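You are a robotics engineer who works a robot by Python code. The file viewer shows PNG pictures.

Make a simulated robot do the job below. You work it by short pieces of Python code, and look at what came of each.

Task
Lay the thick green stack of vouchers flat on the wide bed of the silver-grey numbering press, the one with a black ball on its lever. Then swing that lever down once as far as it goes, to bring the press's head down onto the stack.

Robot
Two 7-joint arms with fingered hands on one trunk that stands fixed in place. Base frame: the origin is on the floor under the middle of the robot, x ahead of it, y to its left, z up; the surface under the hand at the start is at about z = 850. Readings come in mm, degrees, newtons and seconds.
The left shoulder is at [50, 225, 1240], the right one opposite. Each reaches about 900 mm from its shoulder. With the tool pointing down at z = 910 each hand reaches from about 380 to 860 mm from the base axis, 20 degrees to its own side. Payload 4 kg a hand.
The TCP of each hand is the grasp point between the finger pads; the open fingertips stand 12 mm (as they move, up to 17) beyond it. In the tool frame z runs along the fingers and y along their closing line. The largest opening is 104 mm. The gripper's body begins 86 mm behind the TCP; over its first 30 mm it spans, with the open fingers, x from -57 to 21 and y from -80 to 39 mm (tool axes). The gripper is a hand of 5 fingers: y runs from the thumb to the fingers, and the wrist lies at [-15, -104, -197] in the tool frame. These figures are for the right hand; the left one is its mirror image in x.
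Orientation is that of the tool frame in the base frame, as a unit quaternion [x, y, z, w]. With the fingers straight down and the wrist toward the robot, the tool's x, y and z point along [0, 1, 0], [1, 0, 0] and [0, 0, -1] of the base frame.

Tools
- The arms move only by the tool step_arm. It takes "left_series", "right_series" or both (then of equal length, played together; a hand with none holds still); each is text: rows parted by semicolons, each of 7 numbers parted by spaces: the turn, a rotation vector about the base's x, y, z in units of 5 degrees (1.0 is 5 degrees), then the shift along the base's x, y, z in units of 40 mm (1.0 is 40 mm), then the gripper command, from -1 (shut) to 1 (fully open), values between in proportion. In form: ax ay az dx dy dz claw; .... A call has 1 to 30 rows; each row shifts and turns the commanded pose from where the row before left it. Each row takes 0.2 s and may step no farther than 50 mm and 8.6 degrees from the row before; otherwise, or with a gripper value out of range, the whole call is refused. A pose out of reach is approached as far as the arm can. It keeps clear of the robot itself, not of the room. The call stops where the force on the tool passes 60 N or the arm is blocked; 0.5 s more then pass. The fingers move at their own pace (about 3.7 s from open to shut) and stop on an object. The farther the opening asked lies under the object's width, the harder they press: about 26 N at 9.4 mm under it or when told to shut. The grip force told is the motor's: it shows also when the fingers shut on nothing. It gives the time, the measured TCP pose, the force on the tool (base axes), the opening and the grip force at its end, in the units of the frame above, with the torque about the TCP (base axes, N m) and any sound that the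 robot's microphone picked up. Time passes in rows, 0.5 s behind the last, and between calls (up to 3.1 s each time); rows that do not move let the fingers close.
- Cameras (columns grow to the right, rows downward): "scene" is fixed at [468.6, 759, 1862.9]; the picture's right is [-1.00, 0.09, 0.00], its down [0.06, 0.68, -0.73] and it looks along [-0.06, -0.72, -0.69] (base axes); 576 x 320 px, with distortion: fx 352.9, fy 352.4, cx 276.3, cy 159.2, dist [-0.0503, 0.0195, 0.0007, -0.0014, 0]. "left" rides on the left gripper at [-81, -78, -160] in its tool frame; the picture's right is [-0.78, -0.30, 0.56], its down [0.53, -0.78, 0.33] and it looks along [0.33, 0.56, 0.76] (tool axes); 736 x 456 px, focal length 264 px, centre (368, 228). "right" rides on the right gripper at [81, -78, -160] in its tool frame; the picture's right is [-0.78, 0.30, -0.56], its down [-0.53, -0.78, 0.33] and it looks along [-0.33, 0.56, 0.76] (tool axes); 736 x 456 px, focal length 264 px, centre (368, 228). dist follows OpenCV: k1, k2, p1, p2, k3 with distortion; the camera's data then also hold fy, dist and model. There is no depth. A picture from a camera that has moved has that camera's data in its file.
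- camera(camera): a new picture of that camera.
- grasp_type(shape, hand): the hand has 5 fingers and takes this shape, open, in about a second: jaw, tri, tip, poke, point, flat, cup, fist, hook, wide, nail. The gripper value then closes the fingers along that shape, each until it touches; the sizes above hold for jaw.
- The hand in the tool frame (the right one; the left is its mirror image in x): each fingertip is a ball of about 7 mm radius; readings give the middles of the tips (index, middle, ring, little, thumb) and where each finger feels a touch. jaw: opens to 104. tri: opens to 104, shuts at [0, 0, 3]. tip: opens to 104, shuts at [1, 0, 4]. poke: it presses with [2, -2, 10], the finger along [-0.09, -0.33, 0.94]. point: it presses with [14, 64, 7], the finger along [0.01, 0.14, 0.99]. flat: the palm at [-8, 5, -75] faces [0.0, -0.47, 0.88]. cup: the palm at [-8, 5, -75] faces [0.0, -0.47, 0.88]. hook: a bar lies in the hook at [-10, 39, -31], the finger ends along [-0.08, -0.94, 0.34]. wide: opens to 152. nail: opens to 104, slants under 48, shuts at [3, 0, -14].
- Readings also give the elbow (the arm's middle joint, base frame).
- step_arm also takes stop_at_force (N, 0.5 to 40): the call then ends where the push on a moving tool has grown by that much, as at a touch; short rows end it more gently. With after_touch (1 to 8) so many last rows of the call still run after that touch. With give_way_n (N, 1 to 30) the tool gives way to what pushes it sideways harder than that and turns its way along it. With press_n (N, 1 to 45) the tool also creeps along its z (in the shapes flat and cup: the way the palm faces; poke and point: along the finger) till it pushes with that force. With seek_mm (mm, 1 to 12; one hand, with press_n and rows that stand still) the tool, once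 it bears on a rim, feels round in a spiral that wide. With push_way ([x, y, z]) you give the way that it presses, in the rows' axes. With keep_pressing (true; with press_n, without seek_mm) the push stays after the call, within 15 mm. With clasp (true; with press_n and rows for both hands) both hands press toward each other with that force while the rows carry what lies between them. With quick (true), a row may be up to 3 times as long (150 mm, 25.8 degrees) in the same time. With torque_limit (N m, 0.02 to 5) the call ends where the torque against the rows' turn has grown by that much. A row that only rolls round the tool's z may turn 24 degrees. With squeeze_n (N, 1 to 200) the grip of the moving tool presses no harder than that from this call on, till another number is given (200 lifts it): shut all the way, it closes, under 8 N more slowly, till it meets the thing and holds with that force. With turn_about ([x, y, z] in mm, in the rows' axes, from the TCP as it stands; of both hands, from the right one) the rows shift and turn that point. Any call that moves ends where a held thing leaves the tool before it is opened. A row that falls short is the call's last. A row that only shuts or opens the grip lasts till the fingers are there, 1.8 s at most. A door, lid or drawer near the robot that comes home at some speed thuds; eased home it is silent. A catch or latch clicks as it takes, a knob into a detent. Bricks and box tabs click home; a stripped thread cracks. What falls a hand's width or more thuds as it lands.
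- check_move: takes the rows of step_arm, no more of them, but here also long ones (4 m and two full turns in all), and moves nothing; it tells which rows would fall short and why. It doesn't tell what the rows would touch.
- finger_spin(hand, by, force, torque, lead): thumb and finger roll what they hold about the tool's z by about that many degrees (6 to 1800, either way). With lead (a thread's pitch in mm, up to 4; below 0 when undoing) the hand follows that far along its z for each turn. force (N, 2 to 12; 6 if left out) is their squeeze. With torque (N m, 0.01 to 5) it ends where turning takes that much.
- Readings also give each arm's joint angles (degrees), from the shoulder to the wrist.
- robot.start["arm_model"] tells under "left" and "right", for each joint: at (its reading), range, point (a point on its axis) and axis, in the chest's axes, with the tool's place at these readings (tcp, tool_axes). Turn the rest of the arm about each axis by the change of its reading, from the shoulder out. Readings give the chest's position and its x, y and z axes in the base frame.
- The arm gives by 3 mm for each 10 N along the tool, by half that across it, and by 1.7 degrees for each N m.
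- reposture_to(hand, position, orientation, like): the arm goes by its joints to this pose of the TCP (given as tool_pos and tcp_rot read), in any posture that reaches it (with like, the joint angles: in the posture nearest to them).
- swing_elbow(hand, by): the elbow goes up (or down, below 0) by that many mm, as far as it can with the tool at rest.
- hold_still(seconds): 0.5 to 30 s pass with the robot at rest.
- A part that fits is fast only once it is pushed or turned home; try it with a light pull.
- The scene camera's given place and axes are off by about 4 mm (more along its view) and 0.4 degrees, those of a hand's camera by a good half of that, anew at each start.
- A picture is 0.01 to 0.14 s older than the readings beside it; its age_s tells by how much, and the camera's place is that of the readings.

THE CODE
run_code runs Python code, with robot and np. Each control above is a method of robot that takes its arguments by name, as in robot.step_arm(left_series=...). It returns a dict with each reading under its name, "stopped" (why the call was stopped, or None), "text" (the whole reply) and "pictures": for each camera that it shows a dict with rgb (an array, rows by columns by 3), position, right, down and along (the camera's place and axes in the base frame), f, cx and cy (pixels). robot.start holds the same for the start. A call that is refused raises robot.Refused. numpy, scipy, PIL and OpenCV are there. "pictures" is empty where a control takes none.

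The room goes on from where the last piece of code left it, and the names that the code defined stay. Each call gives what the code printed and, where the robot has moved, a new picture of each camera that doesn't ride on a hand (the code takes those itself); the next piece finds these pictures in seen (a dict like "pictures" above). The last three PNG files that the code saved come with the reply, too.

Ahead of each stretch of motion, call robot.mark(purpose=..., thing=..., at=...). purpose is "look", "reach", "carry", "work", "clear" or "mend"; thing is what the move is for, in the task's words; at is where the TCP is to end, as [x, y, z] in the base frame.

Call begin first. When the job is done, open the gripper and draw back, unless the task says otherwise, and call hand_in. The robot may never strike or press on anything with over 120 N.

Request:
begin()

```text
The code runs in /workdir/runs/start0.
time: 0.0
left_tool_pos: [378.7, 441.9, 1507.2]
left_tcp_rot: [0.535, 0.845, 0.0, 0.0]
left_force: [-0.4, -0.3, -0.2]
left_torque: [0.0, 0.02, 0.0]
left_finger_gap: 103.2
left_finger_force: 0.1
left_shape: jaw
left_fingertips: [[-5.8, 58.8, 2.8], [11.0, 59.1, 4.5], [27.9, 59.9, 0.5], [43.3, 57.1, -19.2], [1.3, -58.8, 2.4]]
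left_joint angles: [7.7, 133.7, 32.3, 79.1, 113.3, -98.0, 32.1]
left_elbow: [35.4, 470.8, 1489.2]
right_tool_pos: [391.2, -0.5, 1505.6]
right_tcp_rot: [0.537, 0.844, 0.0, -0.001]
right_force: [0.1, -0.2, -1.0]
right_torque: [-0.02, 0.02, -0.01]
right_finger_gap: 103.7
right_finger_force: 0.1
right_shape: jaw
right_fingertips: [[5.7, 57.9, 3.1], [-10.8, 58.9, 4.3], [-28.1, 59.8, -0.3], [-43.1, 57.5, -19.3], [-0.8, -59.5, 2.4]]
right_joint angles: [147.9, 20.2, -84.6, 78.3, -63.4, 93.9, -137.0]
right_elbow: [225.8, -325.9, 1525.4]
chest position: [1.1, -0.2, 1239.5]
chest axes: [[1.0, 0.0, 0.0], [0.0, 1.0, 0.0], [0.0, 0.0, 1.0]]
at 0 s; pictures: scene
```

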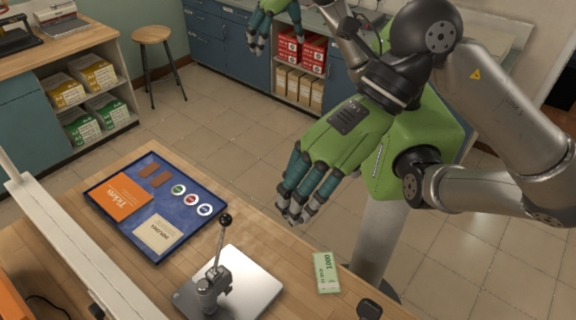

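```python
from PIL import Image
import json
print(robot.start.keys())
print(robot.start['arm_model'])
P={}
for c in ['scene','left','right']:
    r=robot.camera(camera=c)
    p=r['pictures'][c]; P[c]=p
    print({k:v for k,v in p.items() if k!='rgb'})
    im=Image.fromarray(p['rgb'])
    im=im.resize((im.width*2,im.height*2),Image.LANCZOS) if c!='scene' else im.resize((im.width*3,im.height*3),Image.LANCZOS)
    im.save(c+'.png')
```

```text
dict_keys(['stopped', 'text', 'time', 'left_tool_pos', 'left_tcp_rot', 'left_force', 'left_torque', 'left_finger_gap', 'left_finger_force', 'left_shape', 'left_fingertips', 'left_joint angles', 'left_elbow', 'right_tool_pos', 'right_tcp_rot', 'right_force', 'right_torque', 'right_finger_gap', 'right_finger_force', 'right_shape', 'right_fingertips', 'right_joint angles', 'right_elbow', 'chest position', 'chest axes', 'pictures', 'arm_model'])
{'left': {'at': [7.65, 133.66, 32.34, 79.13, 113.31, -98.0, 32.11], 'range': [[-66.0, 170.0], [-23.0, 147.0], [-147.0, 147.0], [2.0, 144.0], [-164.0, 164.0], [-115.0, 115.0], [-172.0, 172.0]], 'point': [[50.0, 155.0, 0.0], [50.0, 225.0, 0.0], [40.3, 301.0, 71.8], [33.5, 470.8, 249.4], [108.4, 462.5, 326.1], [277.7, 411.7, 464.4], [307.7, 425.8, 420.4]], 'axis': [[0.0, -1.0, 0.0], [0.9911, 0.0, 0.1332], [0.0919, -0.7234, -0.6843], [0.6116, 0.5833, -0.5345], [-0.7543, 0.2263, -0.6163], [-0.0229, -0.9472, -0.3197], [-0.5447, -0.2563, 0.7985]], 'slides': [False, False, False, False, False, False, False], 'tcp': [378.6, 442.6, 267.1], 'tool_axes': [[-0.4261, 0.9047, -0.0003], [0.9047, 0.4261, 0.0002], [0.0003, -0.0002, -1.0]]}, 'right': {'at': [147.87, 20.15, -84.59, 78.32, -63.41, 93.88, -137.02], 'range': [[-66.0, 170.0], [-23.0, 147.0], [-147.0, 147.0], [2.0, 144.0], [-164.0, 164.0], [-115.0, 115.0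], [-172.0, 172.0]], 'point': [[50.0, -155.0, 0.0], [50.0, -225.0, 0.0], [102.4, -261.2, 83.5], [226.8, -326.9, 285.1], [257.5, -248.1, 351.5], [302.7, -58.4, 462.4], [332.7, -44.3, 418.5]], 'axis': [[0.0, -1.0, 0.0], [0.8468, 0.0, -0.5319], [0.4993, -0.3445, 0.795], [-0.8603, -0.0885, 0.502], [0.2016, 0.8455, 0.4944], [-0.8038, 0.4313, -0.4098], [0.5449, 0.2569, -0.7982]], 'slides': [False, False, False, False, False, False, False], 'tcp': [390.9, -0.2, 265.3], 'tool_axes': [[-0.4251, 0.9051, 0.0011], [0.9051, 0.4251, 0.0007], [0.0002, 0.0013, -1.0]]}}
{'position': array([ 468.6,  759. , 1862.9]), 'right': array([-0.996 ,  0.0892,  0.    ]), 'down': array([ 0.0612,  0.6829, -0.7279]), 'along': array([-0.0649, -0.725 , -0.6857]), 'f': 352.9, 'cx': 276.3, 'cy': 159.2, 'fy': 352.4, 'dist': array([-0.0503,  0.0195,  0.0007, -0.0014,  0.    ]), 'model': 'radial', 'age_s': 0.031}
{'position': array([ 342.5,  336.8, 1665.4]), 'right': array([ 0.0624, -0.8283, -0.5568]), 'down': array([-0.9306,  0.1533, -0.3323]), 'along': array([ 0.3606,  0.5388, -0.7612]), 'f': 263.6, 'cx': 368.0, 'cy': 228.0, 'age_s': 0.031}
{'position': array([ 285.4,   39. , 1664.7]), 'right': array([ 0.5972, -0.5775,  0.5567]), 'down': array([-0.4758, -0.8138, -0.3338]), 'along': array([ 0.6458, -0.0655, -0.7607]), 'f': 263.6, 'cx': 368.0, 'cy': 228.0, 'age_s': 0.043}
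at 0 s; pictures: scene.png, left.png, right.png
```

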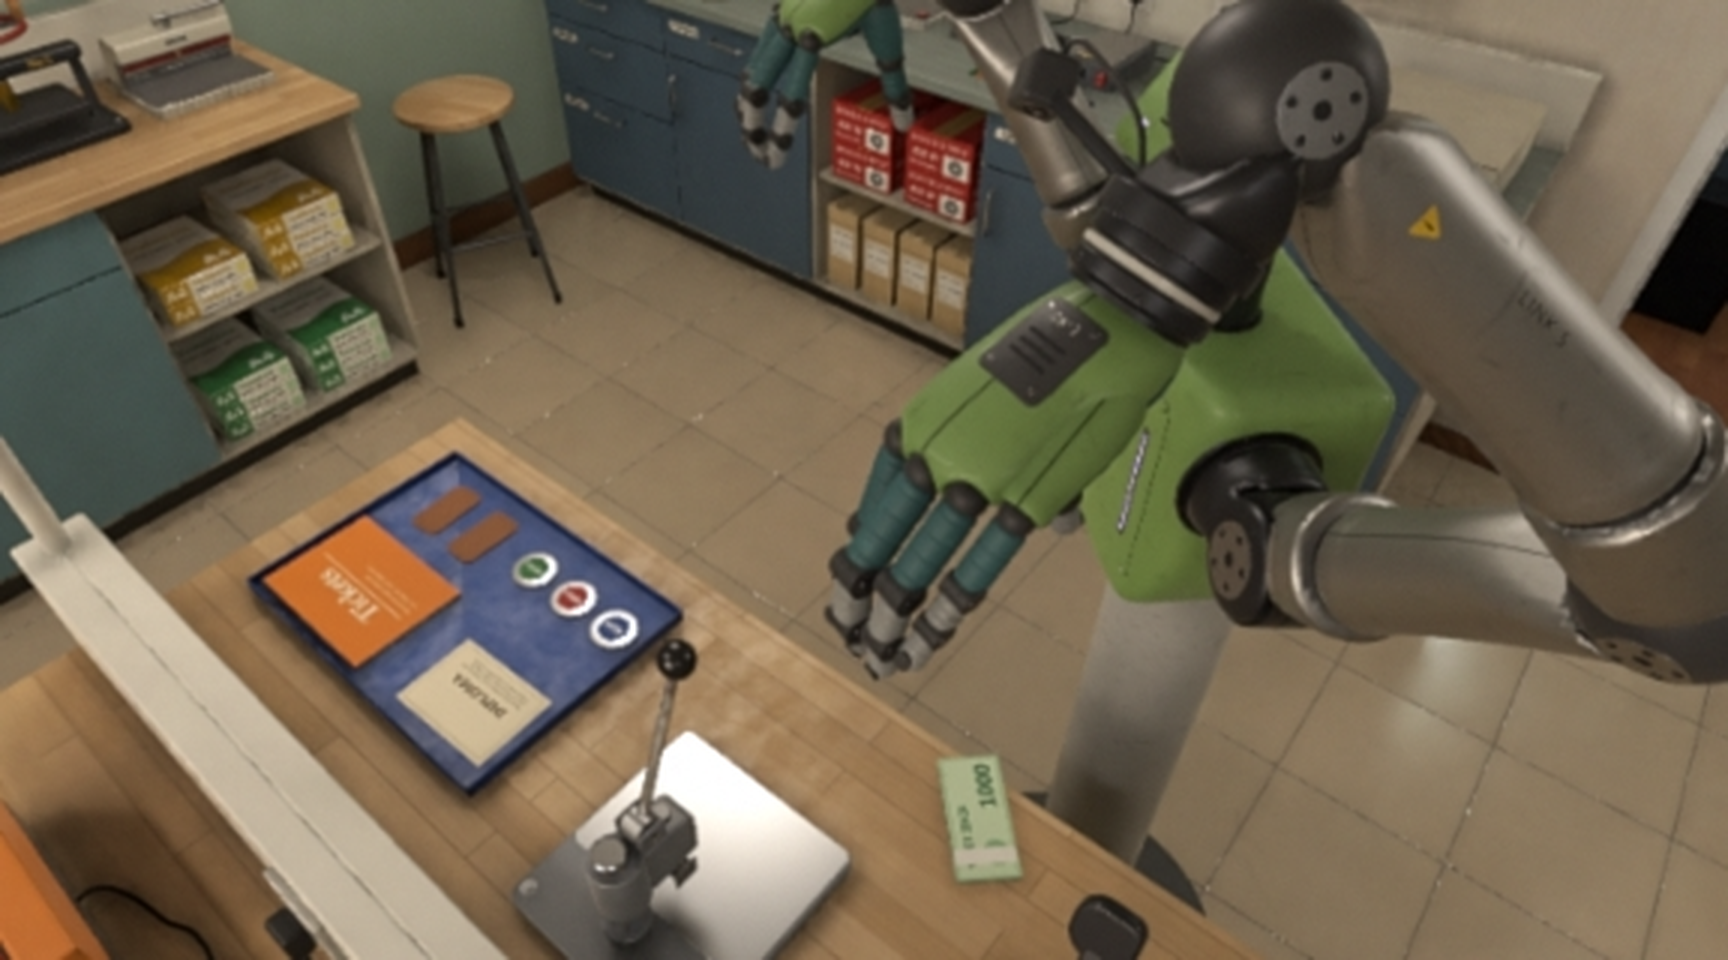

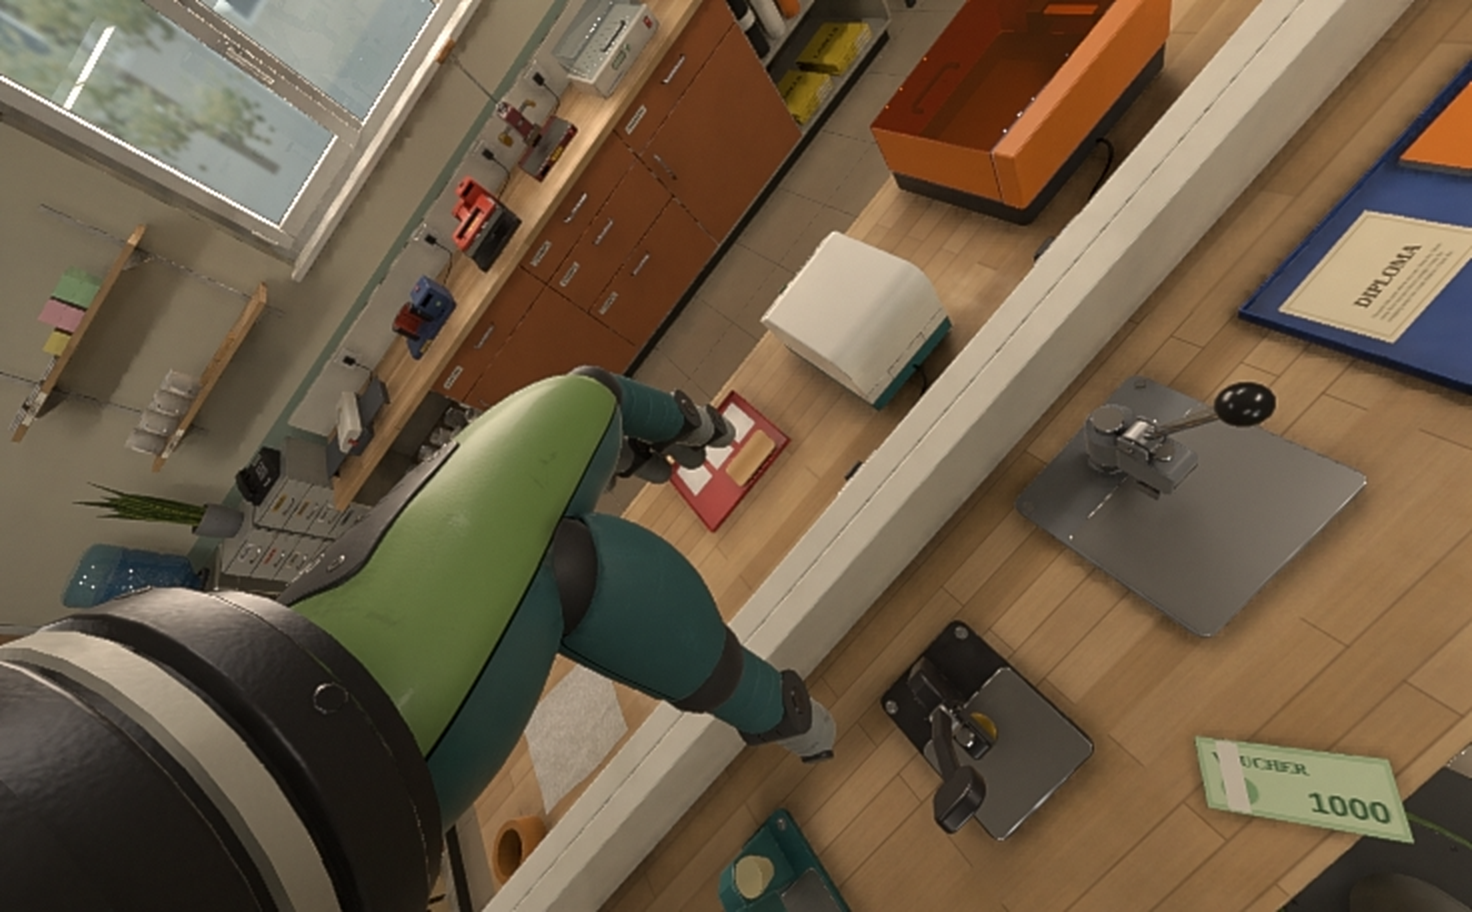

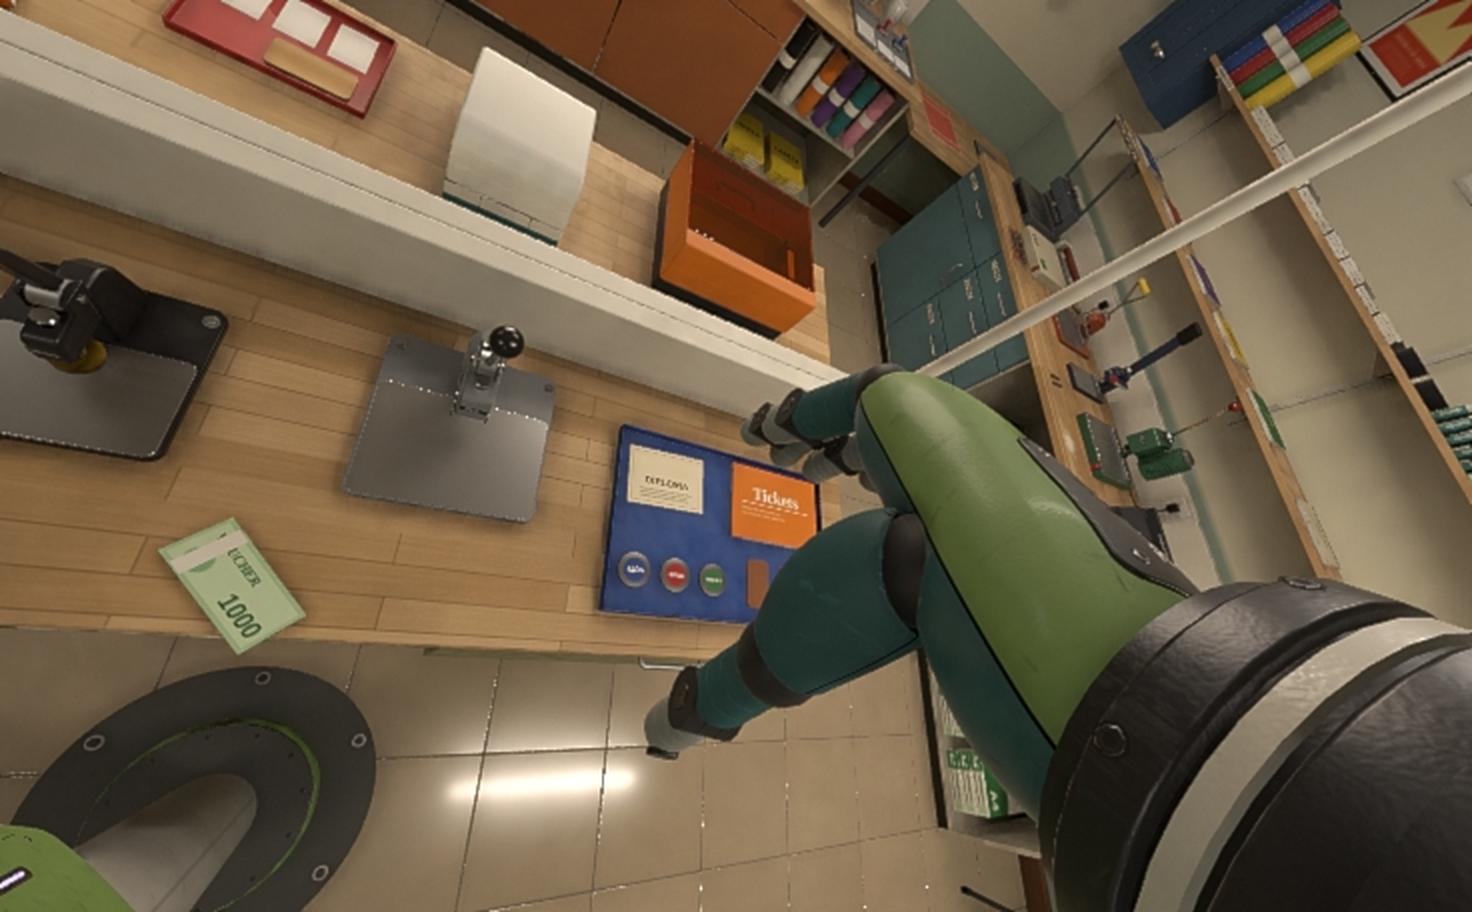

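```python
import cv2
from PIL import ImageDraw
from scipy.spatial.transform import Rotation as Rot
def Rcam(p):
    R=np.array([p['right'],p['down'],p['along']]).T
    u,s,vt=np.linalg.svd(R); return u@vt
def ray(p,uv):
    K=np.array([[p['f'],0,p['cx']],[0,p.get('fy',p['f']),p['cy']],[0,0,1]])
    d=p.get('dist',np.zeros(5))
    n=cv2.undistortPoints(np.array([[uv]],float),K,np.array(d,float))[0,0]
    v=Rcam(p)@np.array([n[0],n[1],1]); return np.array(p['position'],float),v/np.linalg.norm(v)
def proj(p,X):
    X=np.atleast_2d(np.array(X,float))
    K=np.array([[p['f'],0,p['cx']],[0,p.get('fy',p['f']),p['cy']],[0,0,1]])
    d=np.array(p.get('dist',np.zeros(5)),float)
    Xc=(X-p['position'])@Rcam(p)
    return cv2.projectPoints(Xc,np.zeros(3),np.zeros(3),K,d)[0][:,0]
def onz(p,uv,z):
    o,v=ray(p,uv); return o+v*(z-o[2])/v[2]
def tri(*obs):
    A=np.zeros((3,3));b=np.zeros(3);rs=[]
    for p,uv in obs:
        o,v=ray(p,uv);M=np.eye(3)-np.outer(v,v);A+=M;b+=M@o;rs.append((o,M))
    X=np.linalg.solve(A,b)
    return X.round(1),[round(float(np.linalg.norm(M@(X-o))),1) for o,M in rs]
def crop(p,box,s,name=None,step=10,pts=None):
    x0,y0,x1,y1=box
    im=Image.fromarray(p['rgb']).crop(box).resize(((x1-x0)*s,(y1-y0)*s),Image.BICUBIC)
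    d=ImageDraw.Draw(im)
    for x in range((x0//step+1)*step,x1,step):
        X=(x-x0+.5)*s; d.line([X,0,X,8],fill='yellow'); d.text((X-8,10),str(x),fill='yellow')
    for y in range((y0//step+1)*step,y1,step):
        Y=(y-y0+.5)*s; d.line([0,Y,8,Y],fill='yellow'); d.text((10,Y-5),str(y),fill='yellow')
    if pts is not None:
        for u,v in pts:
            X=(u-x0+.5)*s;Y=(v-y0+.5)*s
            d.ellipse([X-3,Y-3,X+3,Y+3],outline='red')
    if name: im.save(name)
    return im
def avg(c,n=6):
    ps=[robot.camera(camera=c)['pictures'][c] for i in range(n)]
    p=dict(ps[-1]); p['rgb']=np.mean([q['rgb'].astype(float) for q in ps],0).round().astype(np.uint8); return p
P={c:avg(c) for c in ['scene','left','right']}
crop(P['scene'],(160,200,360,320),8,'a.png')
crop(P['left'],(490,170,736,440),5,'b.png')
crop(P['right'],(60,150,300,340),6,'c.png')
```

```text
at 0 s; pictures: a.png, b.png, c.png
```

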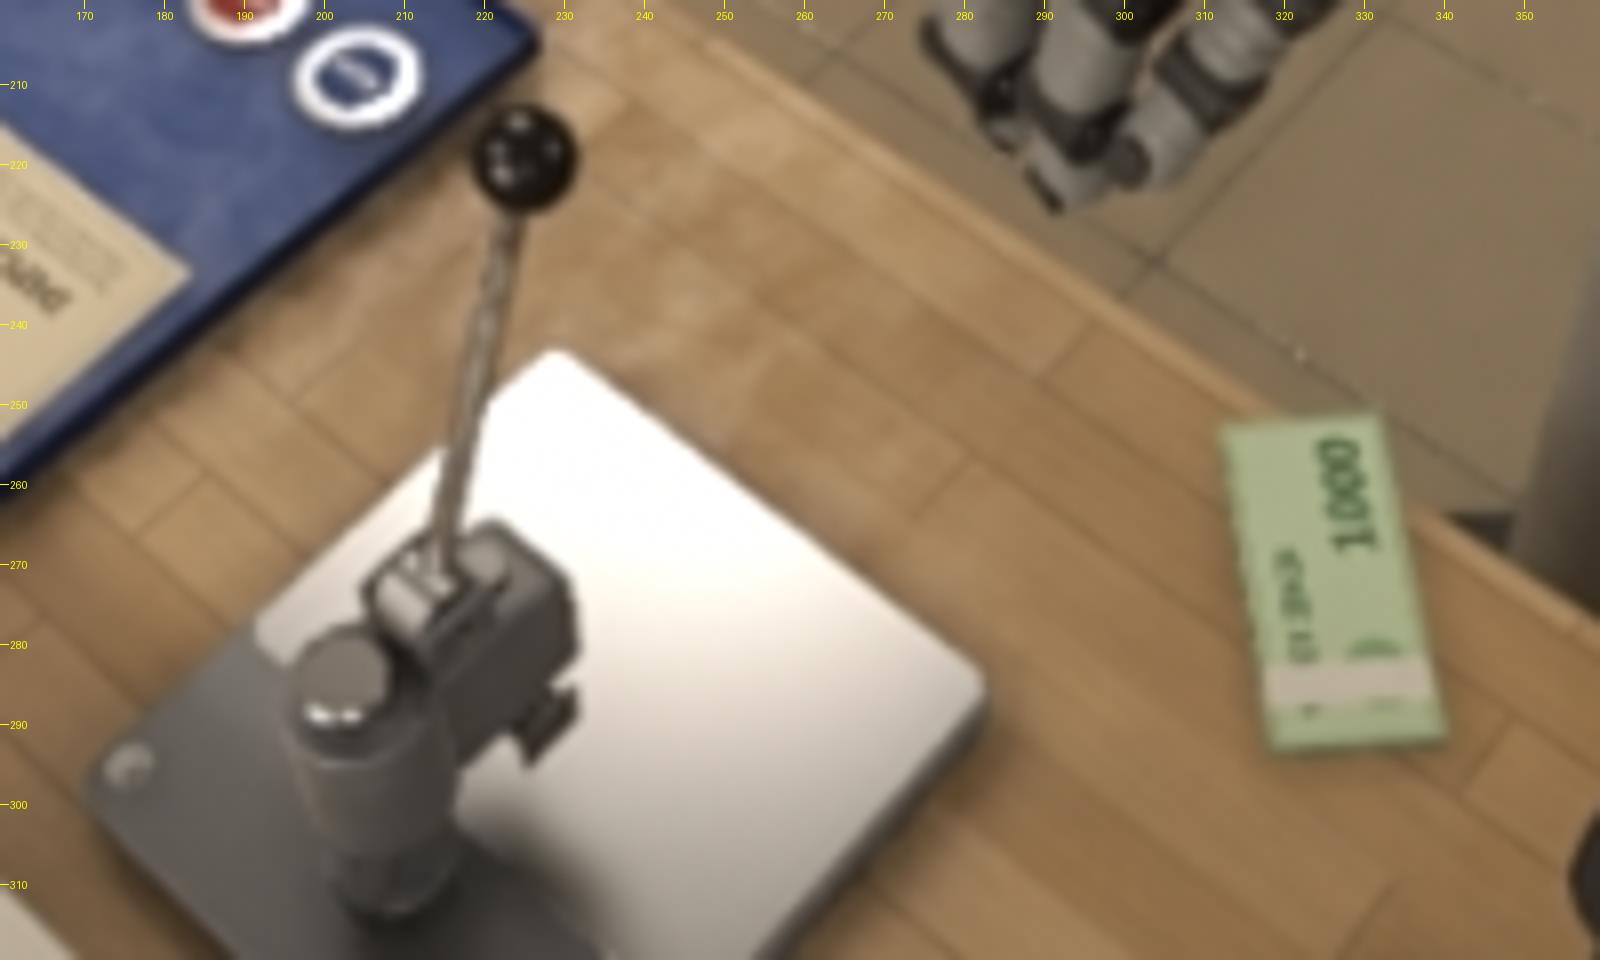

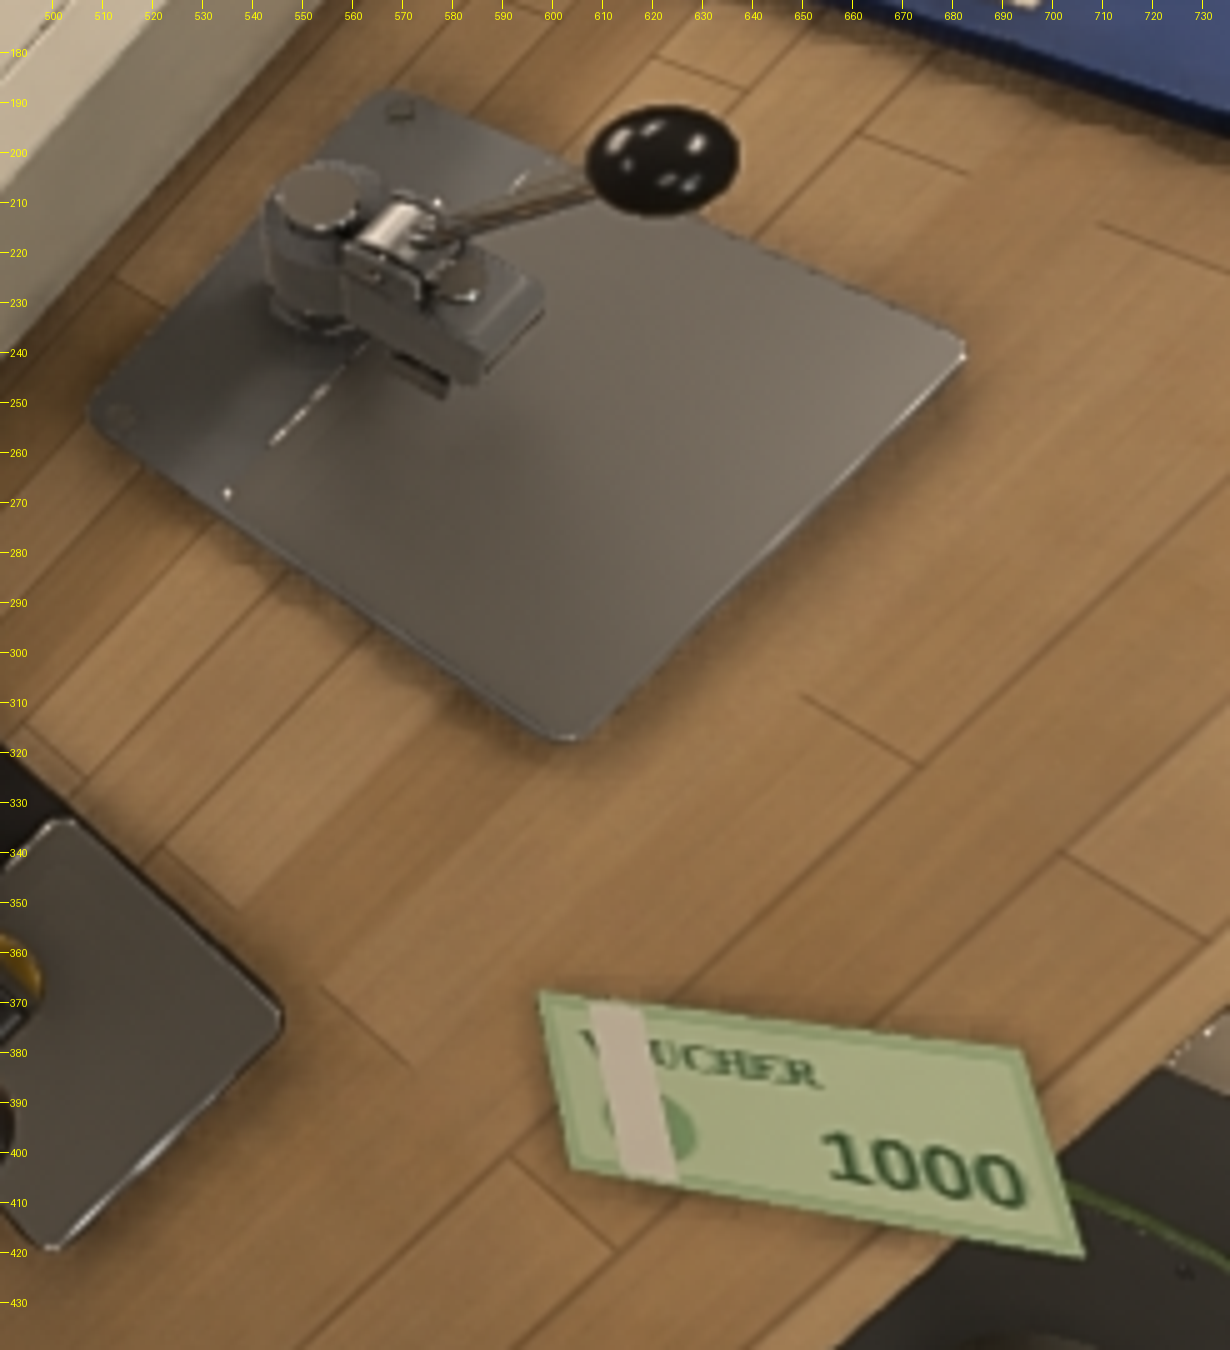

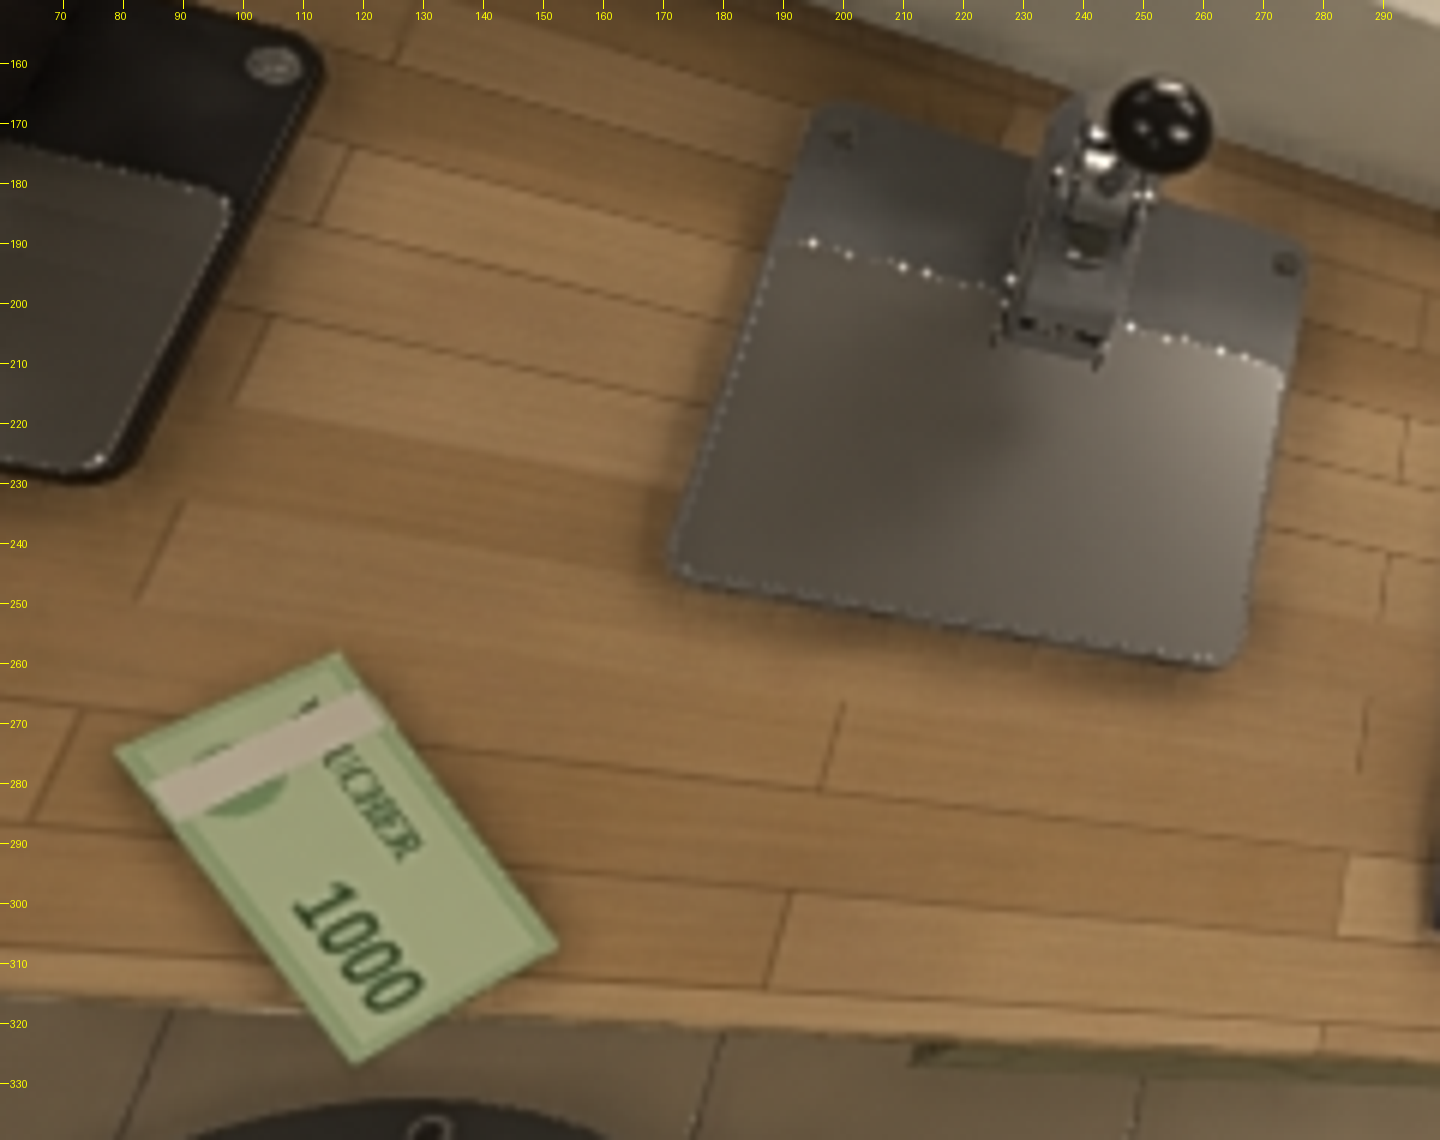

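```python
S=lambda X,Y:(P['scene'],(160+X/8-.5,200+Y/8-.5))
L=lambda X,Y:(P['left'],(490+X/5-.5,170+Y/5-.5))
Rr=lambda X,Y:(P['right'],(60+X/6-.5,150+Y/6-.5))
obs={'TL':[S(1270,750),L(539,990),Rr(340,651)],
'TR':[S(1220,425),L(1022,1049),Rr(560,944)],
'BR':[S(1380,413),L(1085,1258),Rr(356,1065)],
'BL':[S(1448,738),L(571,1168),Rr(113,750)],
'ball':[S(525,158),L(662,160),Rr(1160,126)],
'bedFR':[S(555,342),L(972,350),Rr(1240,668)],
'bedFL':[S(995,688),L(568,752),Rr(665,578)],
'screwR':[S(128,765),L(400,110),Rr(1286,263)],
'screwL':[L(120,418),Rr(842,140)],
'coltop':[S(343,675),L(320,195)],
'hub':[S(415,600),L(392,232),Rr(1100,175)],
'bedBL':[L(222,495),Rr(778,236)],
'bedBR':[S(248,628),L(530,168),Rr(1288,368)],
}
for k,o in obs.items():
    print(k,tri(*o), tri(*o[-2:]), tri(*o[:2]))
for k in ['TL','TR','BR','BL']:
    print(k,[onz(*o,862).round(1) for o in obs[k]])
print('edge',[onz(*o,850).round(1) for o in [Rr(0,995),Rr(1440,1062),L(1230,1010),L(835,1348),S(700,15),S(1600,622)]])
```

```text
TL (array([298.3, 280.4, 845.2]), [0.9, 1.7, 0.9]) (array([298.2, 279.3, 852.4]), [0.1, 0.1]) (array([297.5, 278.3, 838.5]), [0.1, 0.1])
TR (array([294.9, 139.6, 845. ]), [0.9, 1.5, 0.8]) (array([295. , 139.6, 851.2]), [0.3, 0.3]) (array([293.9, 136.5, 838.2]), [0.0, 0.0])
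BR (array([228.1, 140.4, 844.3]), [0.4, 0.8, 0.7]) (array([228.4, 140.3, 846.7]), [0.6, 0.6]) (array([227.2, 139.2, 841.6]), [0.2, 0.2])
BL (array([230.9, 282.3, 844.8]), [0.6, 1.0, 0.6]) (array([231.4, 281.6, 848.8]), [0.2, 0.2]) (array([230. , 281.2, 841.1]), [0.1, 0.1])
ball (array([ 543.7,  230.5, 1173.5]), [1.6, 1.2, 0.9]) (array([ 542. ,  230.4, 1175.4]), [0.2, 0.2]) (array([ 544.7,  228.9, 1170.9]), [1.1, 1.1])
bedFR (array([566.3,  84.4, 856.3]), [0.9, 2.8, 1.9]) (array([567.2,  84.3, 852.4]), [2.2, 2.2]) (array([565.1,  85.7, 858. ]), [1.8, 1.8])
bedFL (array([398.1, 250.2, 851.2]), [1.6, 1.2, 0.6]) (array([397.1, 250.2, 853.4]), [0.3, 0.3]) (array([398.3, 249.3, 848.9]), [1.3, 1.3])
screwR (array([722.3, 256.3, 858.6]), [1.0, 1.2, 1.4]) (array([719.3, 255.8, 863.6]), [0.7, 0.7]) (array([724.1, 254.7, 855.1]), [0.1, 0.1])
screwL (array([569.9, 408.3, 848.3]), [0.1, 0.1]) (array([569.9, 408.3, 848.3]), [0.1, 0.1]) (array([569.9, 408.3, 848.3]), [0.1, 0.1])
coltop (array([ 619.9,  304.3, 1004.4]), [0.2, 0.2]) (array([ 619.9,  304.3, 1004.4]), [0.2, 0.2]) (array([ 619.9,  304.3, 1004.4]), [0.2, 0.2])
hub (array([ 594.8,  283.5, 1010.5]), [2.2, 0.8, 2.7]) (array([ 592.5,  283.3, 1013.1]), [1.5, 1.5]) (array([ 596.5,  282.3, 1008.8]), [0.8, 0.8])
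bedBL (array([515.6, 365.4, 869.5]), [2.7, 2.7]) (array([515.6, 365.4, 869.5]), [2.7, 2.7]) (array([515.6, 365.4, 869.5]), [2.7, 2.7])
bedBR (array([682. , 206.4, 858.3]), [2.3, 5.2, 3.0]) (array([685.2, 207.4, 849.3]), [3.8, 3.8]) (array([679.4, 208.7, 862.2]), [3.6, 3.6])
TL [array([301.6, 289.3, 862. ]), array([298.6, 280. , 862. ]), array([298.1, 276.4, 862. ])]
TR [array([298. , 150.9, 862. ]), array([295.3, 142.3, 862. ]), array([295.2, 138.2, 862. ])]
BR [array([232.2, 151.5, 862. ]), array([229.9, 144.1, 862. ]), array([230.1, 138.3, 862. ])]
BL [array([234.8, 291. , 862. ]), array([233. , 282.6, 862. ]), array([232.5, 277.6, 862. ])]
edge [array([172.7, 221.3, 850. ]), array([ 532.8, -134.6,  850. ]), array([314.5,  84.2, 850. ]), array([184.9, 214.8, 850. ]), array([501.5, -93.7, 850. ]), array([162.7, 244.4, 850. ])]
at 0 s; pictures: none, as the robot has not moved
```

```python
def ortho(p,z,x0,x1,y0,y1,s=2):
    xs=np.arange(x1,x0,-1/s); ys=np.arange(y1,y0,-1/s)
    X,Y=np.meshgrid(xs,ys,indexing='ij')
    uv=proj(p,np.c_[X.ravel(),Y.ravel(),np.full(X.size,z)]).astype(np.float32).reshape(X.shape+(2,))
    return cv2.remap(p['rgb'],uv[...,0],uv[...,1],cv2.INTER_CUBIC)
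ims=[ortho(P[c],840,150,750,-50,500,1) for c in ['scene','left','right']]
Image.fromarray(np.hstack(ims)).save('a.png')
print(tri(L(920,767),Rr(765,988),S(1040,372)),tri(L(802,695),Rr(843,703)),tri(L(920,767),Rr(820,790),S(975,458)),tri(L(1060,852),Rr(790,893),S(1040,372)),tri(L(1208,940),Rr(765,988),S(1092,315)))

def Rdown(yaw):  # tool y points along yaw
    c,s=np.cos(np.radians(yaw)),np.sin(np.radians(yaw))
    return Rot.from_matrix(np.array([[-s,c,0],[c,s,0],[0,0,-1]]).T)
def row(dR,dp,g): 
    return ' '.join('%.4f'%v for v in list(np.degrees(dR.as_rotvec())/5)+list(np.array(dp)/40)+[g])
st=robot.start
def cur(st,h): return np.array(st[h+'_tool_pos'],float),Rot.from_quat(st[h+'_tcp_rot'])
def rows(p0,R0,poses):
    out=[]
    for p,R,g in poses:
        out.append(row(R*R0.inv(),np.array(p)-p0,g)); p0=np.array(p,float);R0=R
    return '; '.join(out)
for h,yaw,y in [('left',0,235),('right',0,190)]:
    p0,R0=cur(st,h)
    r=robot.check_move(**{h+'_series':rows(p0,R0,[([300,y,1100],Rdown(yaw),1),([263,y,950],Rdown(yaw),1),([263,y,900],Rdown(yaw),1),([263,y,870],Rdown(yaw),1),([263,y,850],Rdown(yaw),1)])})
    print(h,r['text'])
```

```text
(array([367.1, 101.3, 808.4]), [42.4, 32.1, 14.1]) (array([423. , 167.9, 844.9]), [0.0, 0.0]) (array([396.4, 140.1, 836.4]), [2.1, 1.2, 1.2]) (array([365.3, 109.4, 845.1]), [0.7, 0.7, 0.9]) (array([338.6,  81.1, 842.7]), [1.4, 0.8, 1.8])
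left left hand would fall short: row 1, 2, 3, 4, 5 (row 1: joint 4 at its end (1 is at the shoulder); short by 128.0 mm and 7.0 degrees; no clear posture reaches the last pose from here; it does with the tool turned by [0.0, 30.0, 0.0] degrees about the base axes)
left fingertips at the last pose, as now bent (base frame): [[321.0, 230.0, 847.0], [322.0, 247.0, 846.0], [323.0, 264.0, 850.0], [320.0, 279.0, 869.0], [204.0, 236.0, 848.0]]
right every row is in reach
right fingertips at the last pose, as now bent (base frame): [[321.0, 196.0, 847.0], [322.0, 179.0, 846.0], [322.0, 162.0, 850.0], [320.0, 147.0, 869.0], [204.0, 190.0, 848.0]]
at 0 s; pictures: scene, a.png
```

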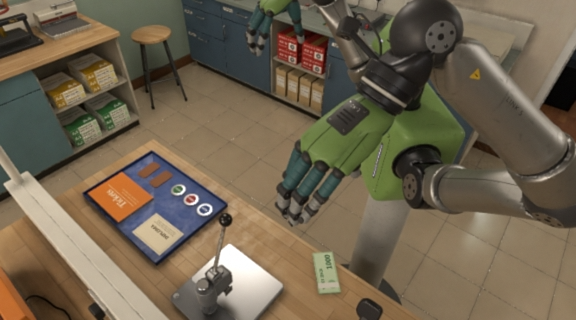

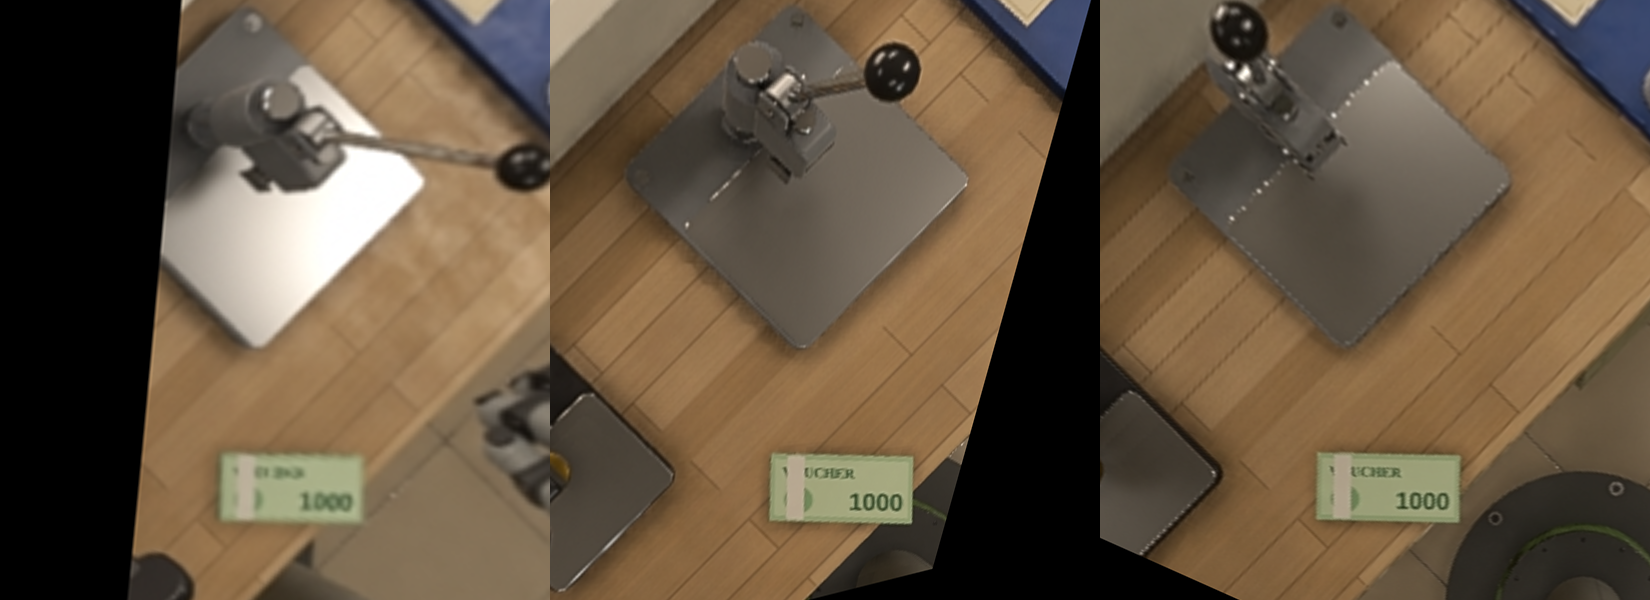

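```python
h='right'
p0,R0=cur(st,h)
seq=[([285,150,1080],Rdown(5),1),([263,180,900],Rdown(0),1),([263,180,850],Rdown(0),1),([263,180,900],Rdown(0),1),([520,130,900],Rdown(45),1),([610,220,880],Rdown(45),1),([610,220,865],Rdown(45),1),([580,150,950],Rdown(45),1),([520,150,1200],Rdown(45),1),([543,230,1174],Rdown(45),1),([470,160,1010],Rdown(45),1)]
print(robot.check_move(right_series=rows(p0,R0,seq))['text'])
seq2=seq[:8]+[([520,150,1250],Rdown(90),1),([543,230,1174],Rdown(135),1),([470,160,1010],Rdown(135),1),([490,180,910],Rdown(135),1)]
print(robot.check_move(right_series=rows(p0,R0,seq2))['text'])
seq3=seq[:4]+[([450,140,900],Rdown(-45),1),([520,210,870],Rdown(-45),1)]
print(robot.check_move(right_series=rows(p0,R0,seq3))['text'])
crop(P['scene'],(300,240,350,305),16,'a.png',5)
```

```text
right hand would fall short: row 4 (row 4: the arm would meet the robot's body; short by 43.0 mm and 0.0 degrees; another posture of the arm reaches the last pose)
right fingertips at the last pose, as now bent (base frame): [[506.0, 206.0, 1007.0], [519.0, 194.0, 1006.0], [531.0, 182.0, 1010.0], [540.0, 170.0, 1029.0], [428.0, 119.0, 1008.0]]
right hand would fall short: row 4, 9, 10, 11, 12 (row 4: the arm would meet the robot's body; short by 43.0 mm and 0.0 degrees; another posture of the arm reaches the last pose)
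right fingertips at the last pose, as now bent (base frame): [[444.0, 217.0, 907.0], [456.0, 230.0, 906.0], [468.0, 242.0, 910.0], [480.0, 251.0, 929.0], [531.0, 139.0, 908.0]]
right hand would fall short: row 4, 6 (row 4: the arm would meet the robot's body; short by 43.0 mm and 0.0 degrees; no clear posture reaches the last pose from here; it does with the tool turned by [15.0, 0.0, 0.0] degrees about the base axes)
right fingertips at the last pose, as now bent (base frame): [[565.0, 174.0, 867.0], [554.0, 161.0, 866.0], [542.0, 149.0, 870.0], [530.0, 140.0, 889.0], [478.0, 252.0, 868.0]]
at 0 s; pictures: scene, a.png
```

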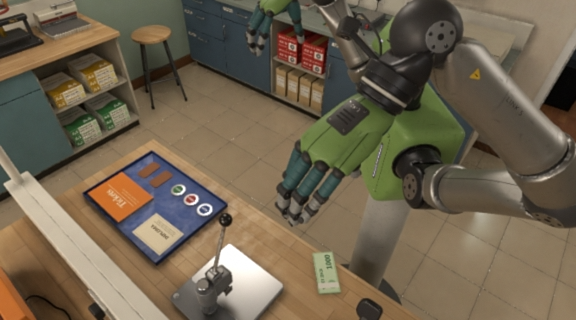

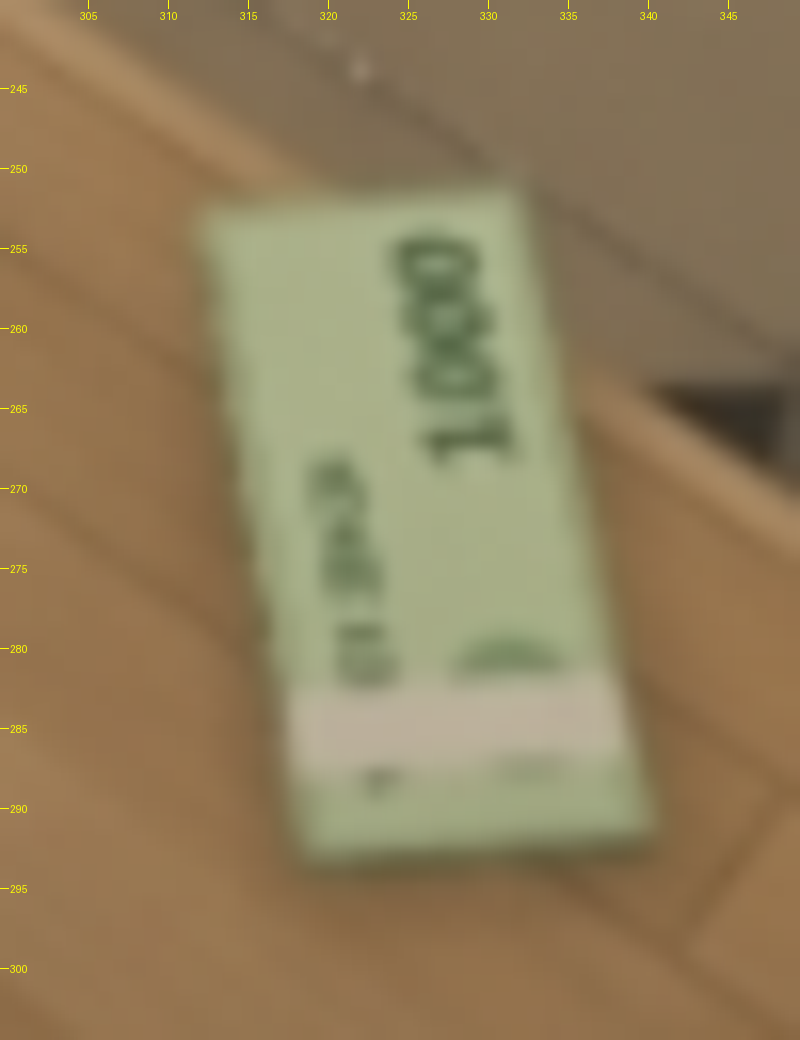

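```python
from scipy.interpolate import PchipInterpolator, CubicSpline
from scipy.spatial.transform import Slerp
def path(p0,R0,g0,way,n,ease=(True,True)):
    Pp=np.array([p0]+[w[0] for w in way],float); Rs=Rot.concatenate([R0]+[w[1] for w in way]); G=[g0]+[w[2] for w in way]
    d=np.maximum(np.linalg.norm(np.diff(Pp,axis=0),axis=1),[np.degrees((Rs[i+1]*Rs[i].inv()).magnitude())*5 for i in range(len(way))])+1e-6
    s=np.r_[0,np.cumsum(d)]; f=PchipInterpolator(s,Pp); sl=Slerp(s,Rs)
    w=np.ones(n)
    if ease[0] and n>3: w[0]*=.35; w[1]*=.7
    if ease[1] and n>3: w[-1]*=.35; w[-2]*=.7
    t=np.minimum(np.cumsum(w)/w.sum()*s[-1],s[-1])
    return [(f(x),sl(x),float(np.interp(x,s,G))) for x in t]
a=path(p0,R0,1,[([350,140,1060],Rdown(6),1),([275,178,900],Rdown(0),1)],17)
for y in [175,185]:
  for out in [[([263,y,858],Rdown(0),1),([268,y,866],Rdown(0),1),([285,y-5,880],Rdown(2),1),([320,y-15,895],Rdown(8),1)],[([263,y,858],Rdown(0),1),([263,y,866],Rdown(0),1),([263,y,880],Rdown(0),1),([263,y,895],Rdown(0),1)]]:
    b=a+[([263,y,875],Rdown(0),1),([263,y,860],Rdown(0),1),([263,y,848],Rdown(0),1),([263,y,848],Rdown(0),1)]+out+[([520,130,900],Rdown(45),1),([610,220,880],Rdown(45),1)]
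    r=robot.check_move(right_series=rows(p0,R0,b)); print(r['text'])
print(r.keys())
```

```text
right hand would fall short: row 18, 19, 20, 21, 22 (row 18: the arm would meet the robot's body; short by 10.0 mm and 0.0 degrees; another posture of the arm reaches the last pose)
right fingertips at the last pose, as now bent (base frame): [[646.0, 266.0, 877.0], [659.0, 254.0, 876.0], [671.0, 242.0, 880.0], [680.0, 230.0, 899.0], [568.0, 179.0, 878.0]]
right hand would fall short: row 18, 19, 20, 21, 22, 23, 25 (row 18: the arm would meet the robot's body; short by 10.0 mm and 0.0 degrees; another posture of the arm reaches the last pose)
right fingertips at the last pose, as now bent (base frame): [[646.0, 266.0, 877.0], [659.0, 254.0, 876.0], [671.0, 242.0, 880.0], [680.0, 230.0, 899.0], [568.0, 179.0, 878.0]]
every row is in reach
right fingertips at the last pose, as now bent (base frame): [[646.0, 266.0, 877.0], [659.0, 254.0, 876.0], [671.0, 242.0, 880.0], [680.0, 230.0, 899.0], [568.0, 179.0, 878.0]]
every row is in reach
right fingertips at the last pose, as now bent (base frame): [[646.0, 266.0, 877.0], [659.0, 254.0, 876.0], [671.0, 242.0, 880.0], [680.0, 230.0, 899.0], [568.0, 179.0, 878.0]]
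dict_keys(['stopped', 'text', 'every row is in reach', 'right fingertips at the last pose, as now bent (base frame)', 'pictures'])
at 0 s; pictures: scene
```

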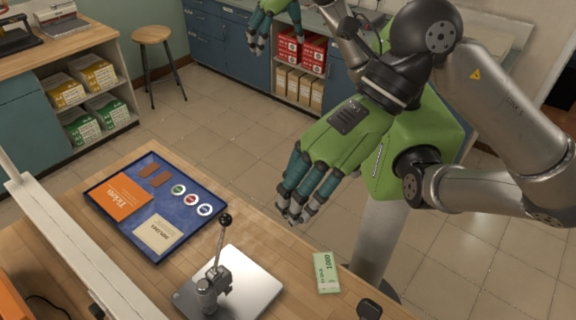

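```python
from scipy.optimize import least_squares
AM=robot.start['arm_model']; CH=np.array([0,0,1240.])
def fk(h,q):
    m=AM[h]; T=np.eye(4); pts=[]
    for i in range(7):
        p=np.array(m['point'][i]); ax=np.array(m['axis'][i]); ax/=np.linalg.norm(ax)
        pts.append(T[:3,:3]@p+T[:3,3]+CH)
        R=Rot.from_rotvec(ax*np.radians(q[i]-m['at'][i])).as_matrix()
        M=np.eye(4);M[:3,:3]=R;M[:3,3]=p-R@p; T=T@M
    return T[:3,:3]@m['tcp']+T[:3,3]+CH, Rot.from_matrix(T[:3,:3]@np.array(m['tool_axes']).T), np.array(pts)
def iks(h,p,R,n=40):
    rg=np.array(AM[h]['range']); out=[]; rng=np.random.default_rng(0)
    for i in range(n):
        def f(q):
            a,b,_=fk(h,q); return np.r_[a-p,(b*R.inv()).as_rotvec()*300]
        s=least_squares(f,rng.uniform(rg[:,0],rg[:,1]),bounds=(rg[:,0],rg[:,1]),max_nfev=50)
        if s.cost<1: out.append(s.x)
    return out
for q in sorted(iks('right',np.array([263,182,850]),Rdown(0)),key=lambda q:q[0]):
    print(q.round(0),fk('right',q)[2][3].round(0))
for y in [175,180,185,190,200]:
  for x in [263,255]:
    a=path(p0,R0,1,[([350,140,1060],Rdown(6),1),([275,y,900],Rdown(0),1)],17)
    b=a+[([x+3,y,885],Rdown(0),1),([x,y,875],Rdown(0),1),([x,y,860],Rdown(0),1),([x,y,848],Rdown(0),1)]
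    print(x,y,robot.check_move(right_series=rows(p0,R0,b))['text'].split('\n')[0])
```

```text
[-19. -23. -62. 104. -56. -86.  44.] [-41. -73. 938.]
[-18. -23. -62. 104. -56. -86.  44.] [-40. -73. 937.]
[-18. -23. -62. 104. -56. -87.  44.] [-38. -74. 936.]
[ -18.  -23.  -62.  104.  124.   87. -136.] [-38. -75. 936.]
[-12. -20. -65. 104. -51. -92.  48.] [-10. -88. 923.]
[ -11.  -20.  -65.  104.  129.   93. -131.] [ -6. -91. 921.]
[-11. -19. -66. 104. -50. -93.  49.] [ -1. -93. 919.]
[ -9. -19. -66. 104. -49. -94.  50.] [  5. -95. 917.]
[  16.  -12.  -81.  104.  156.  110. -108.] [ 146. -136.  915.]
[  17.  -11.  -82.  104.  -22. -111.   74.] [ 154. -137.  917.]
[  27.  -11.  -88.  104.  -11. -114.   84.] [ 204. -141.  937.]
[  49.  -13. -103.  104. -164.  113.  -71.] [ 303. -129. 1017.]
[  50.  -13. -103.  104.   17. -113.  110.] [ 305. -128. 1020.]
[  51.  -13. -104.  104.   18. -112.  111.] [ 310. -126. 1026.]
[  59.  -15. -108.  104.   27. -109.  119.] [ 332. -114. 1064.]
[  61.  -16. -110.  104. -150.  108.  -59.] [ 337. -110. 1074.]
[  76.  -22. -118.  104.   45.  -98.  135.] [ 356.  -75. 1156.]
[  77.  -23. -118.  104.   46.  -97.  136.] [ 356.  -73. 1161.]
263 175 right hand would fall short: row 18, 19 (row 18: the arm would meet the robot's body; short by 3.0 mm and 0.0 degrees; no clear posture reaches the last pose from here; it does with the tool turned by [0.0, 15.0, 0.0] degrees about the base axes)
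255 175 right hand would fall short: row 18, 19 (row 18: the arm would meet the robot's body; short by 14.0 mm and 0.0 degrees; no clear posture reaches the last pose from here; it does with the tool turned by [0.0, 15.0, 0.0] degrees about the base axes)
263 180 right hand would fall short: row 19 (row 19: the arm would meet the robot's body; short by 4.0 mm and 0.0 degrees; another posture of the arm reaches the last pose)
255 180 right hand would fall short: row 18, 19 (row 18: the arm would meet the robot's body; short by 8.0 mm and 0.0 degrees; no clear posture reaches the last pose from here; it does with the tool turned by [0.0, 15.0, 0.0] degrees about the base axes)
263 185 every row is in reach
255 185 right hand would fall short: row 19 (row 19: the arm would meet the robot's body; short by 9.0 mm and 0.0 degrees; no clear posture reaches the last pose from here; it does with the tool turned by [0.0, 15.0, 0.0] degrees about the base axes)
263 190 every row is in reach
255 190 every row is in reach
263 200 every row is in reach
255 200 every row is in reach
at 0 s; pictures: scene
```

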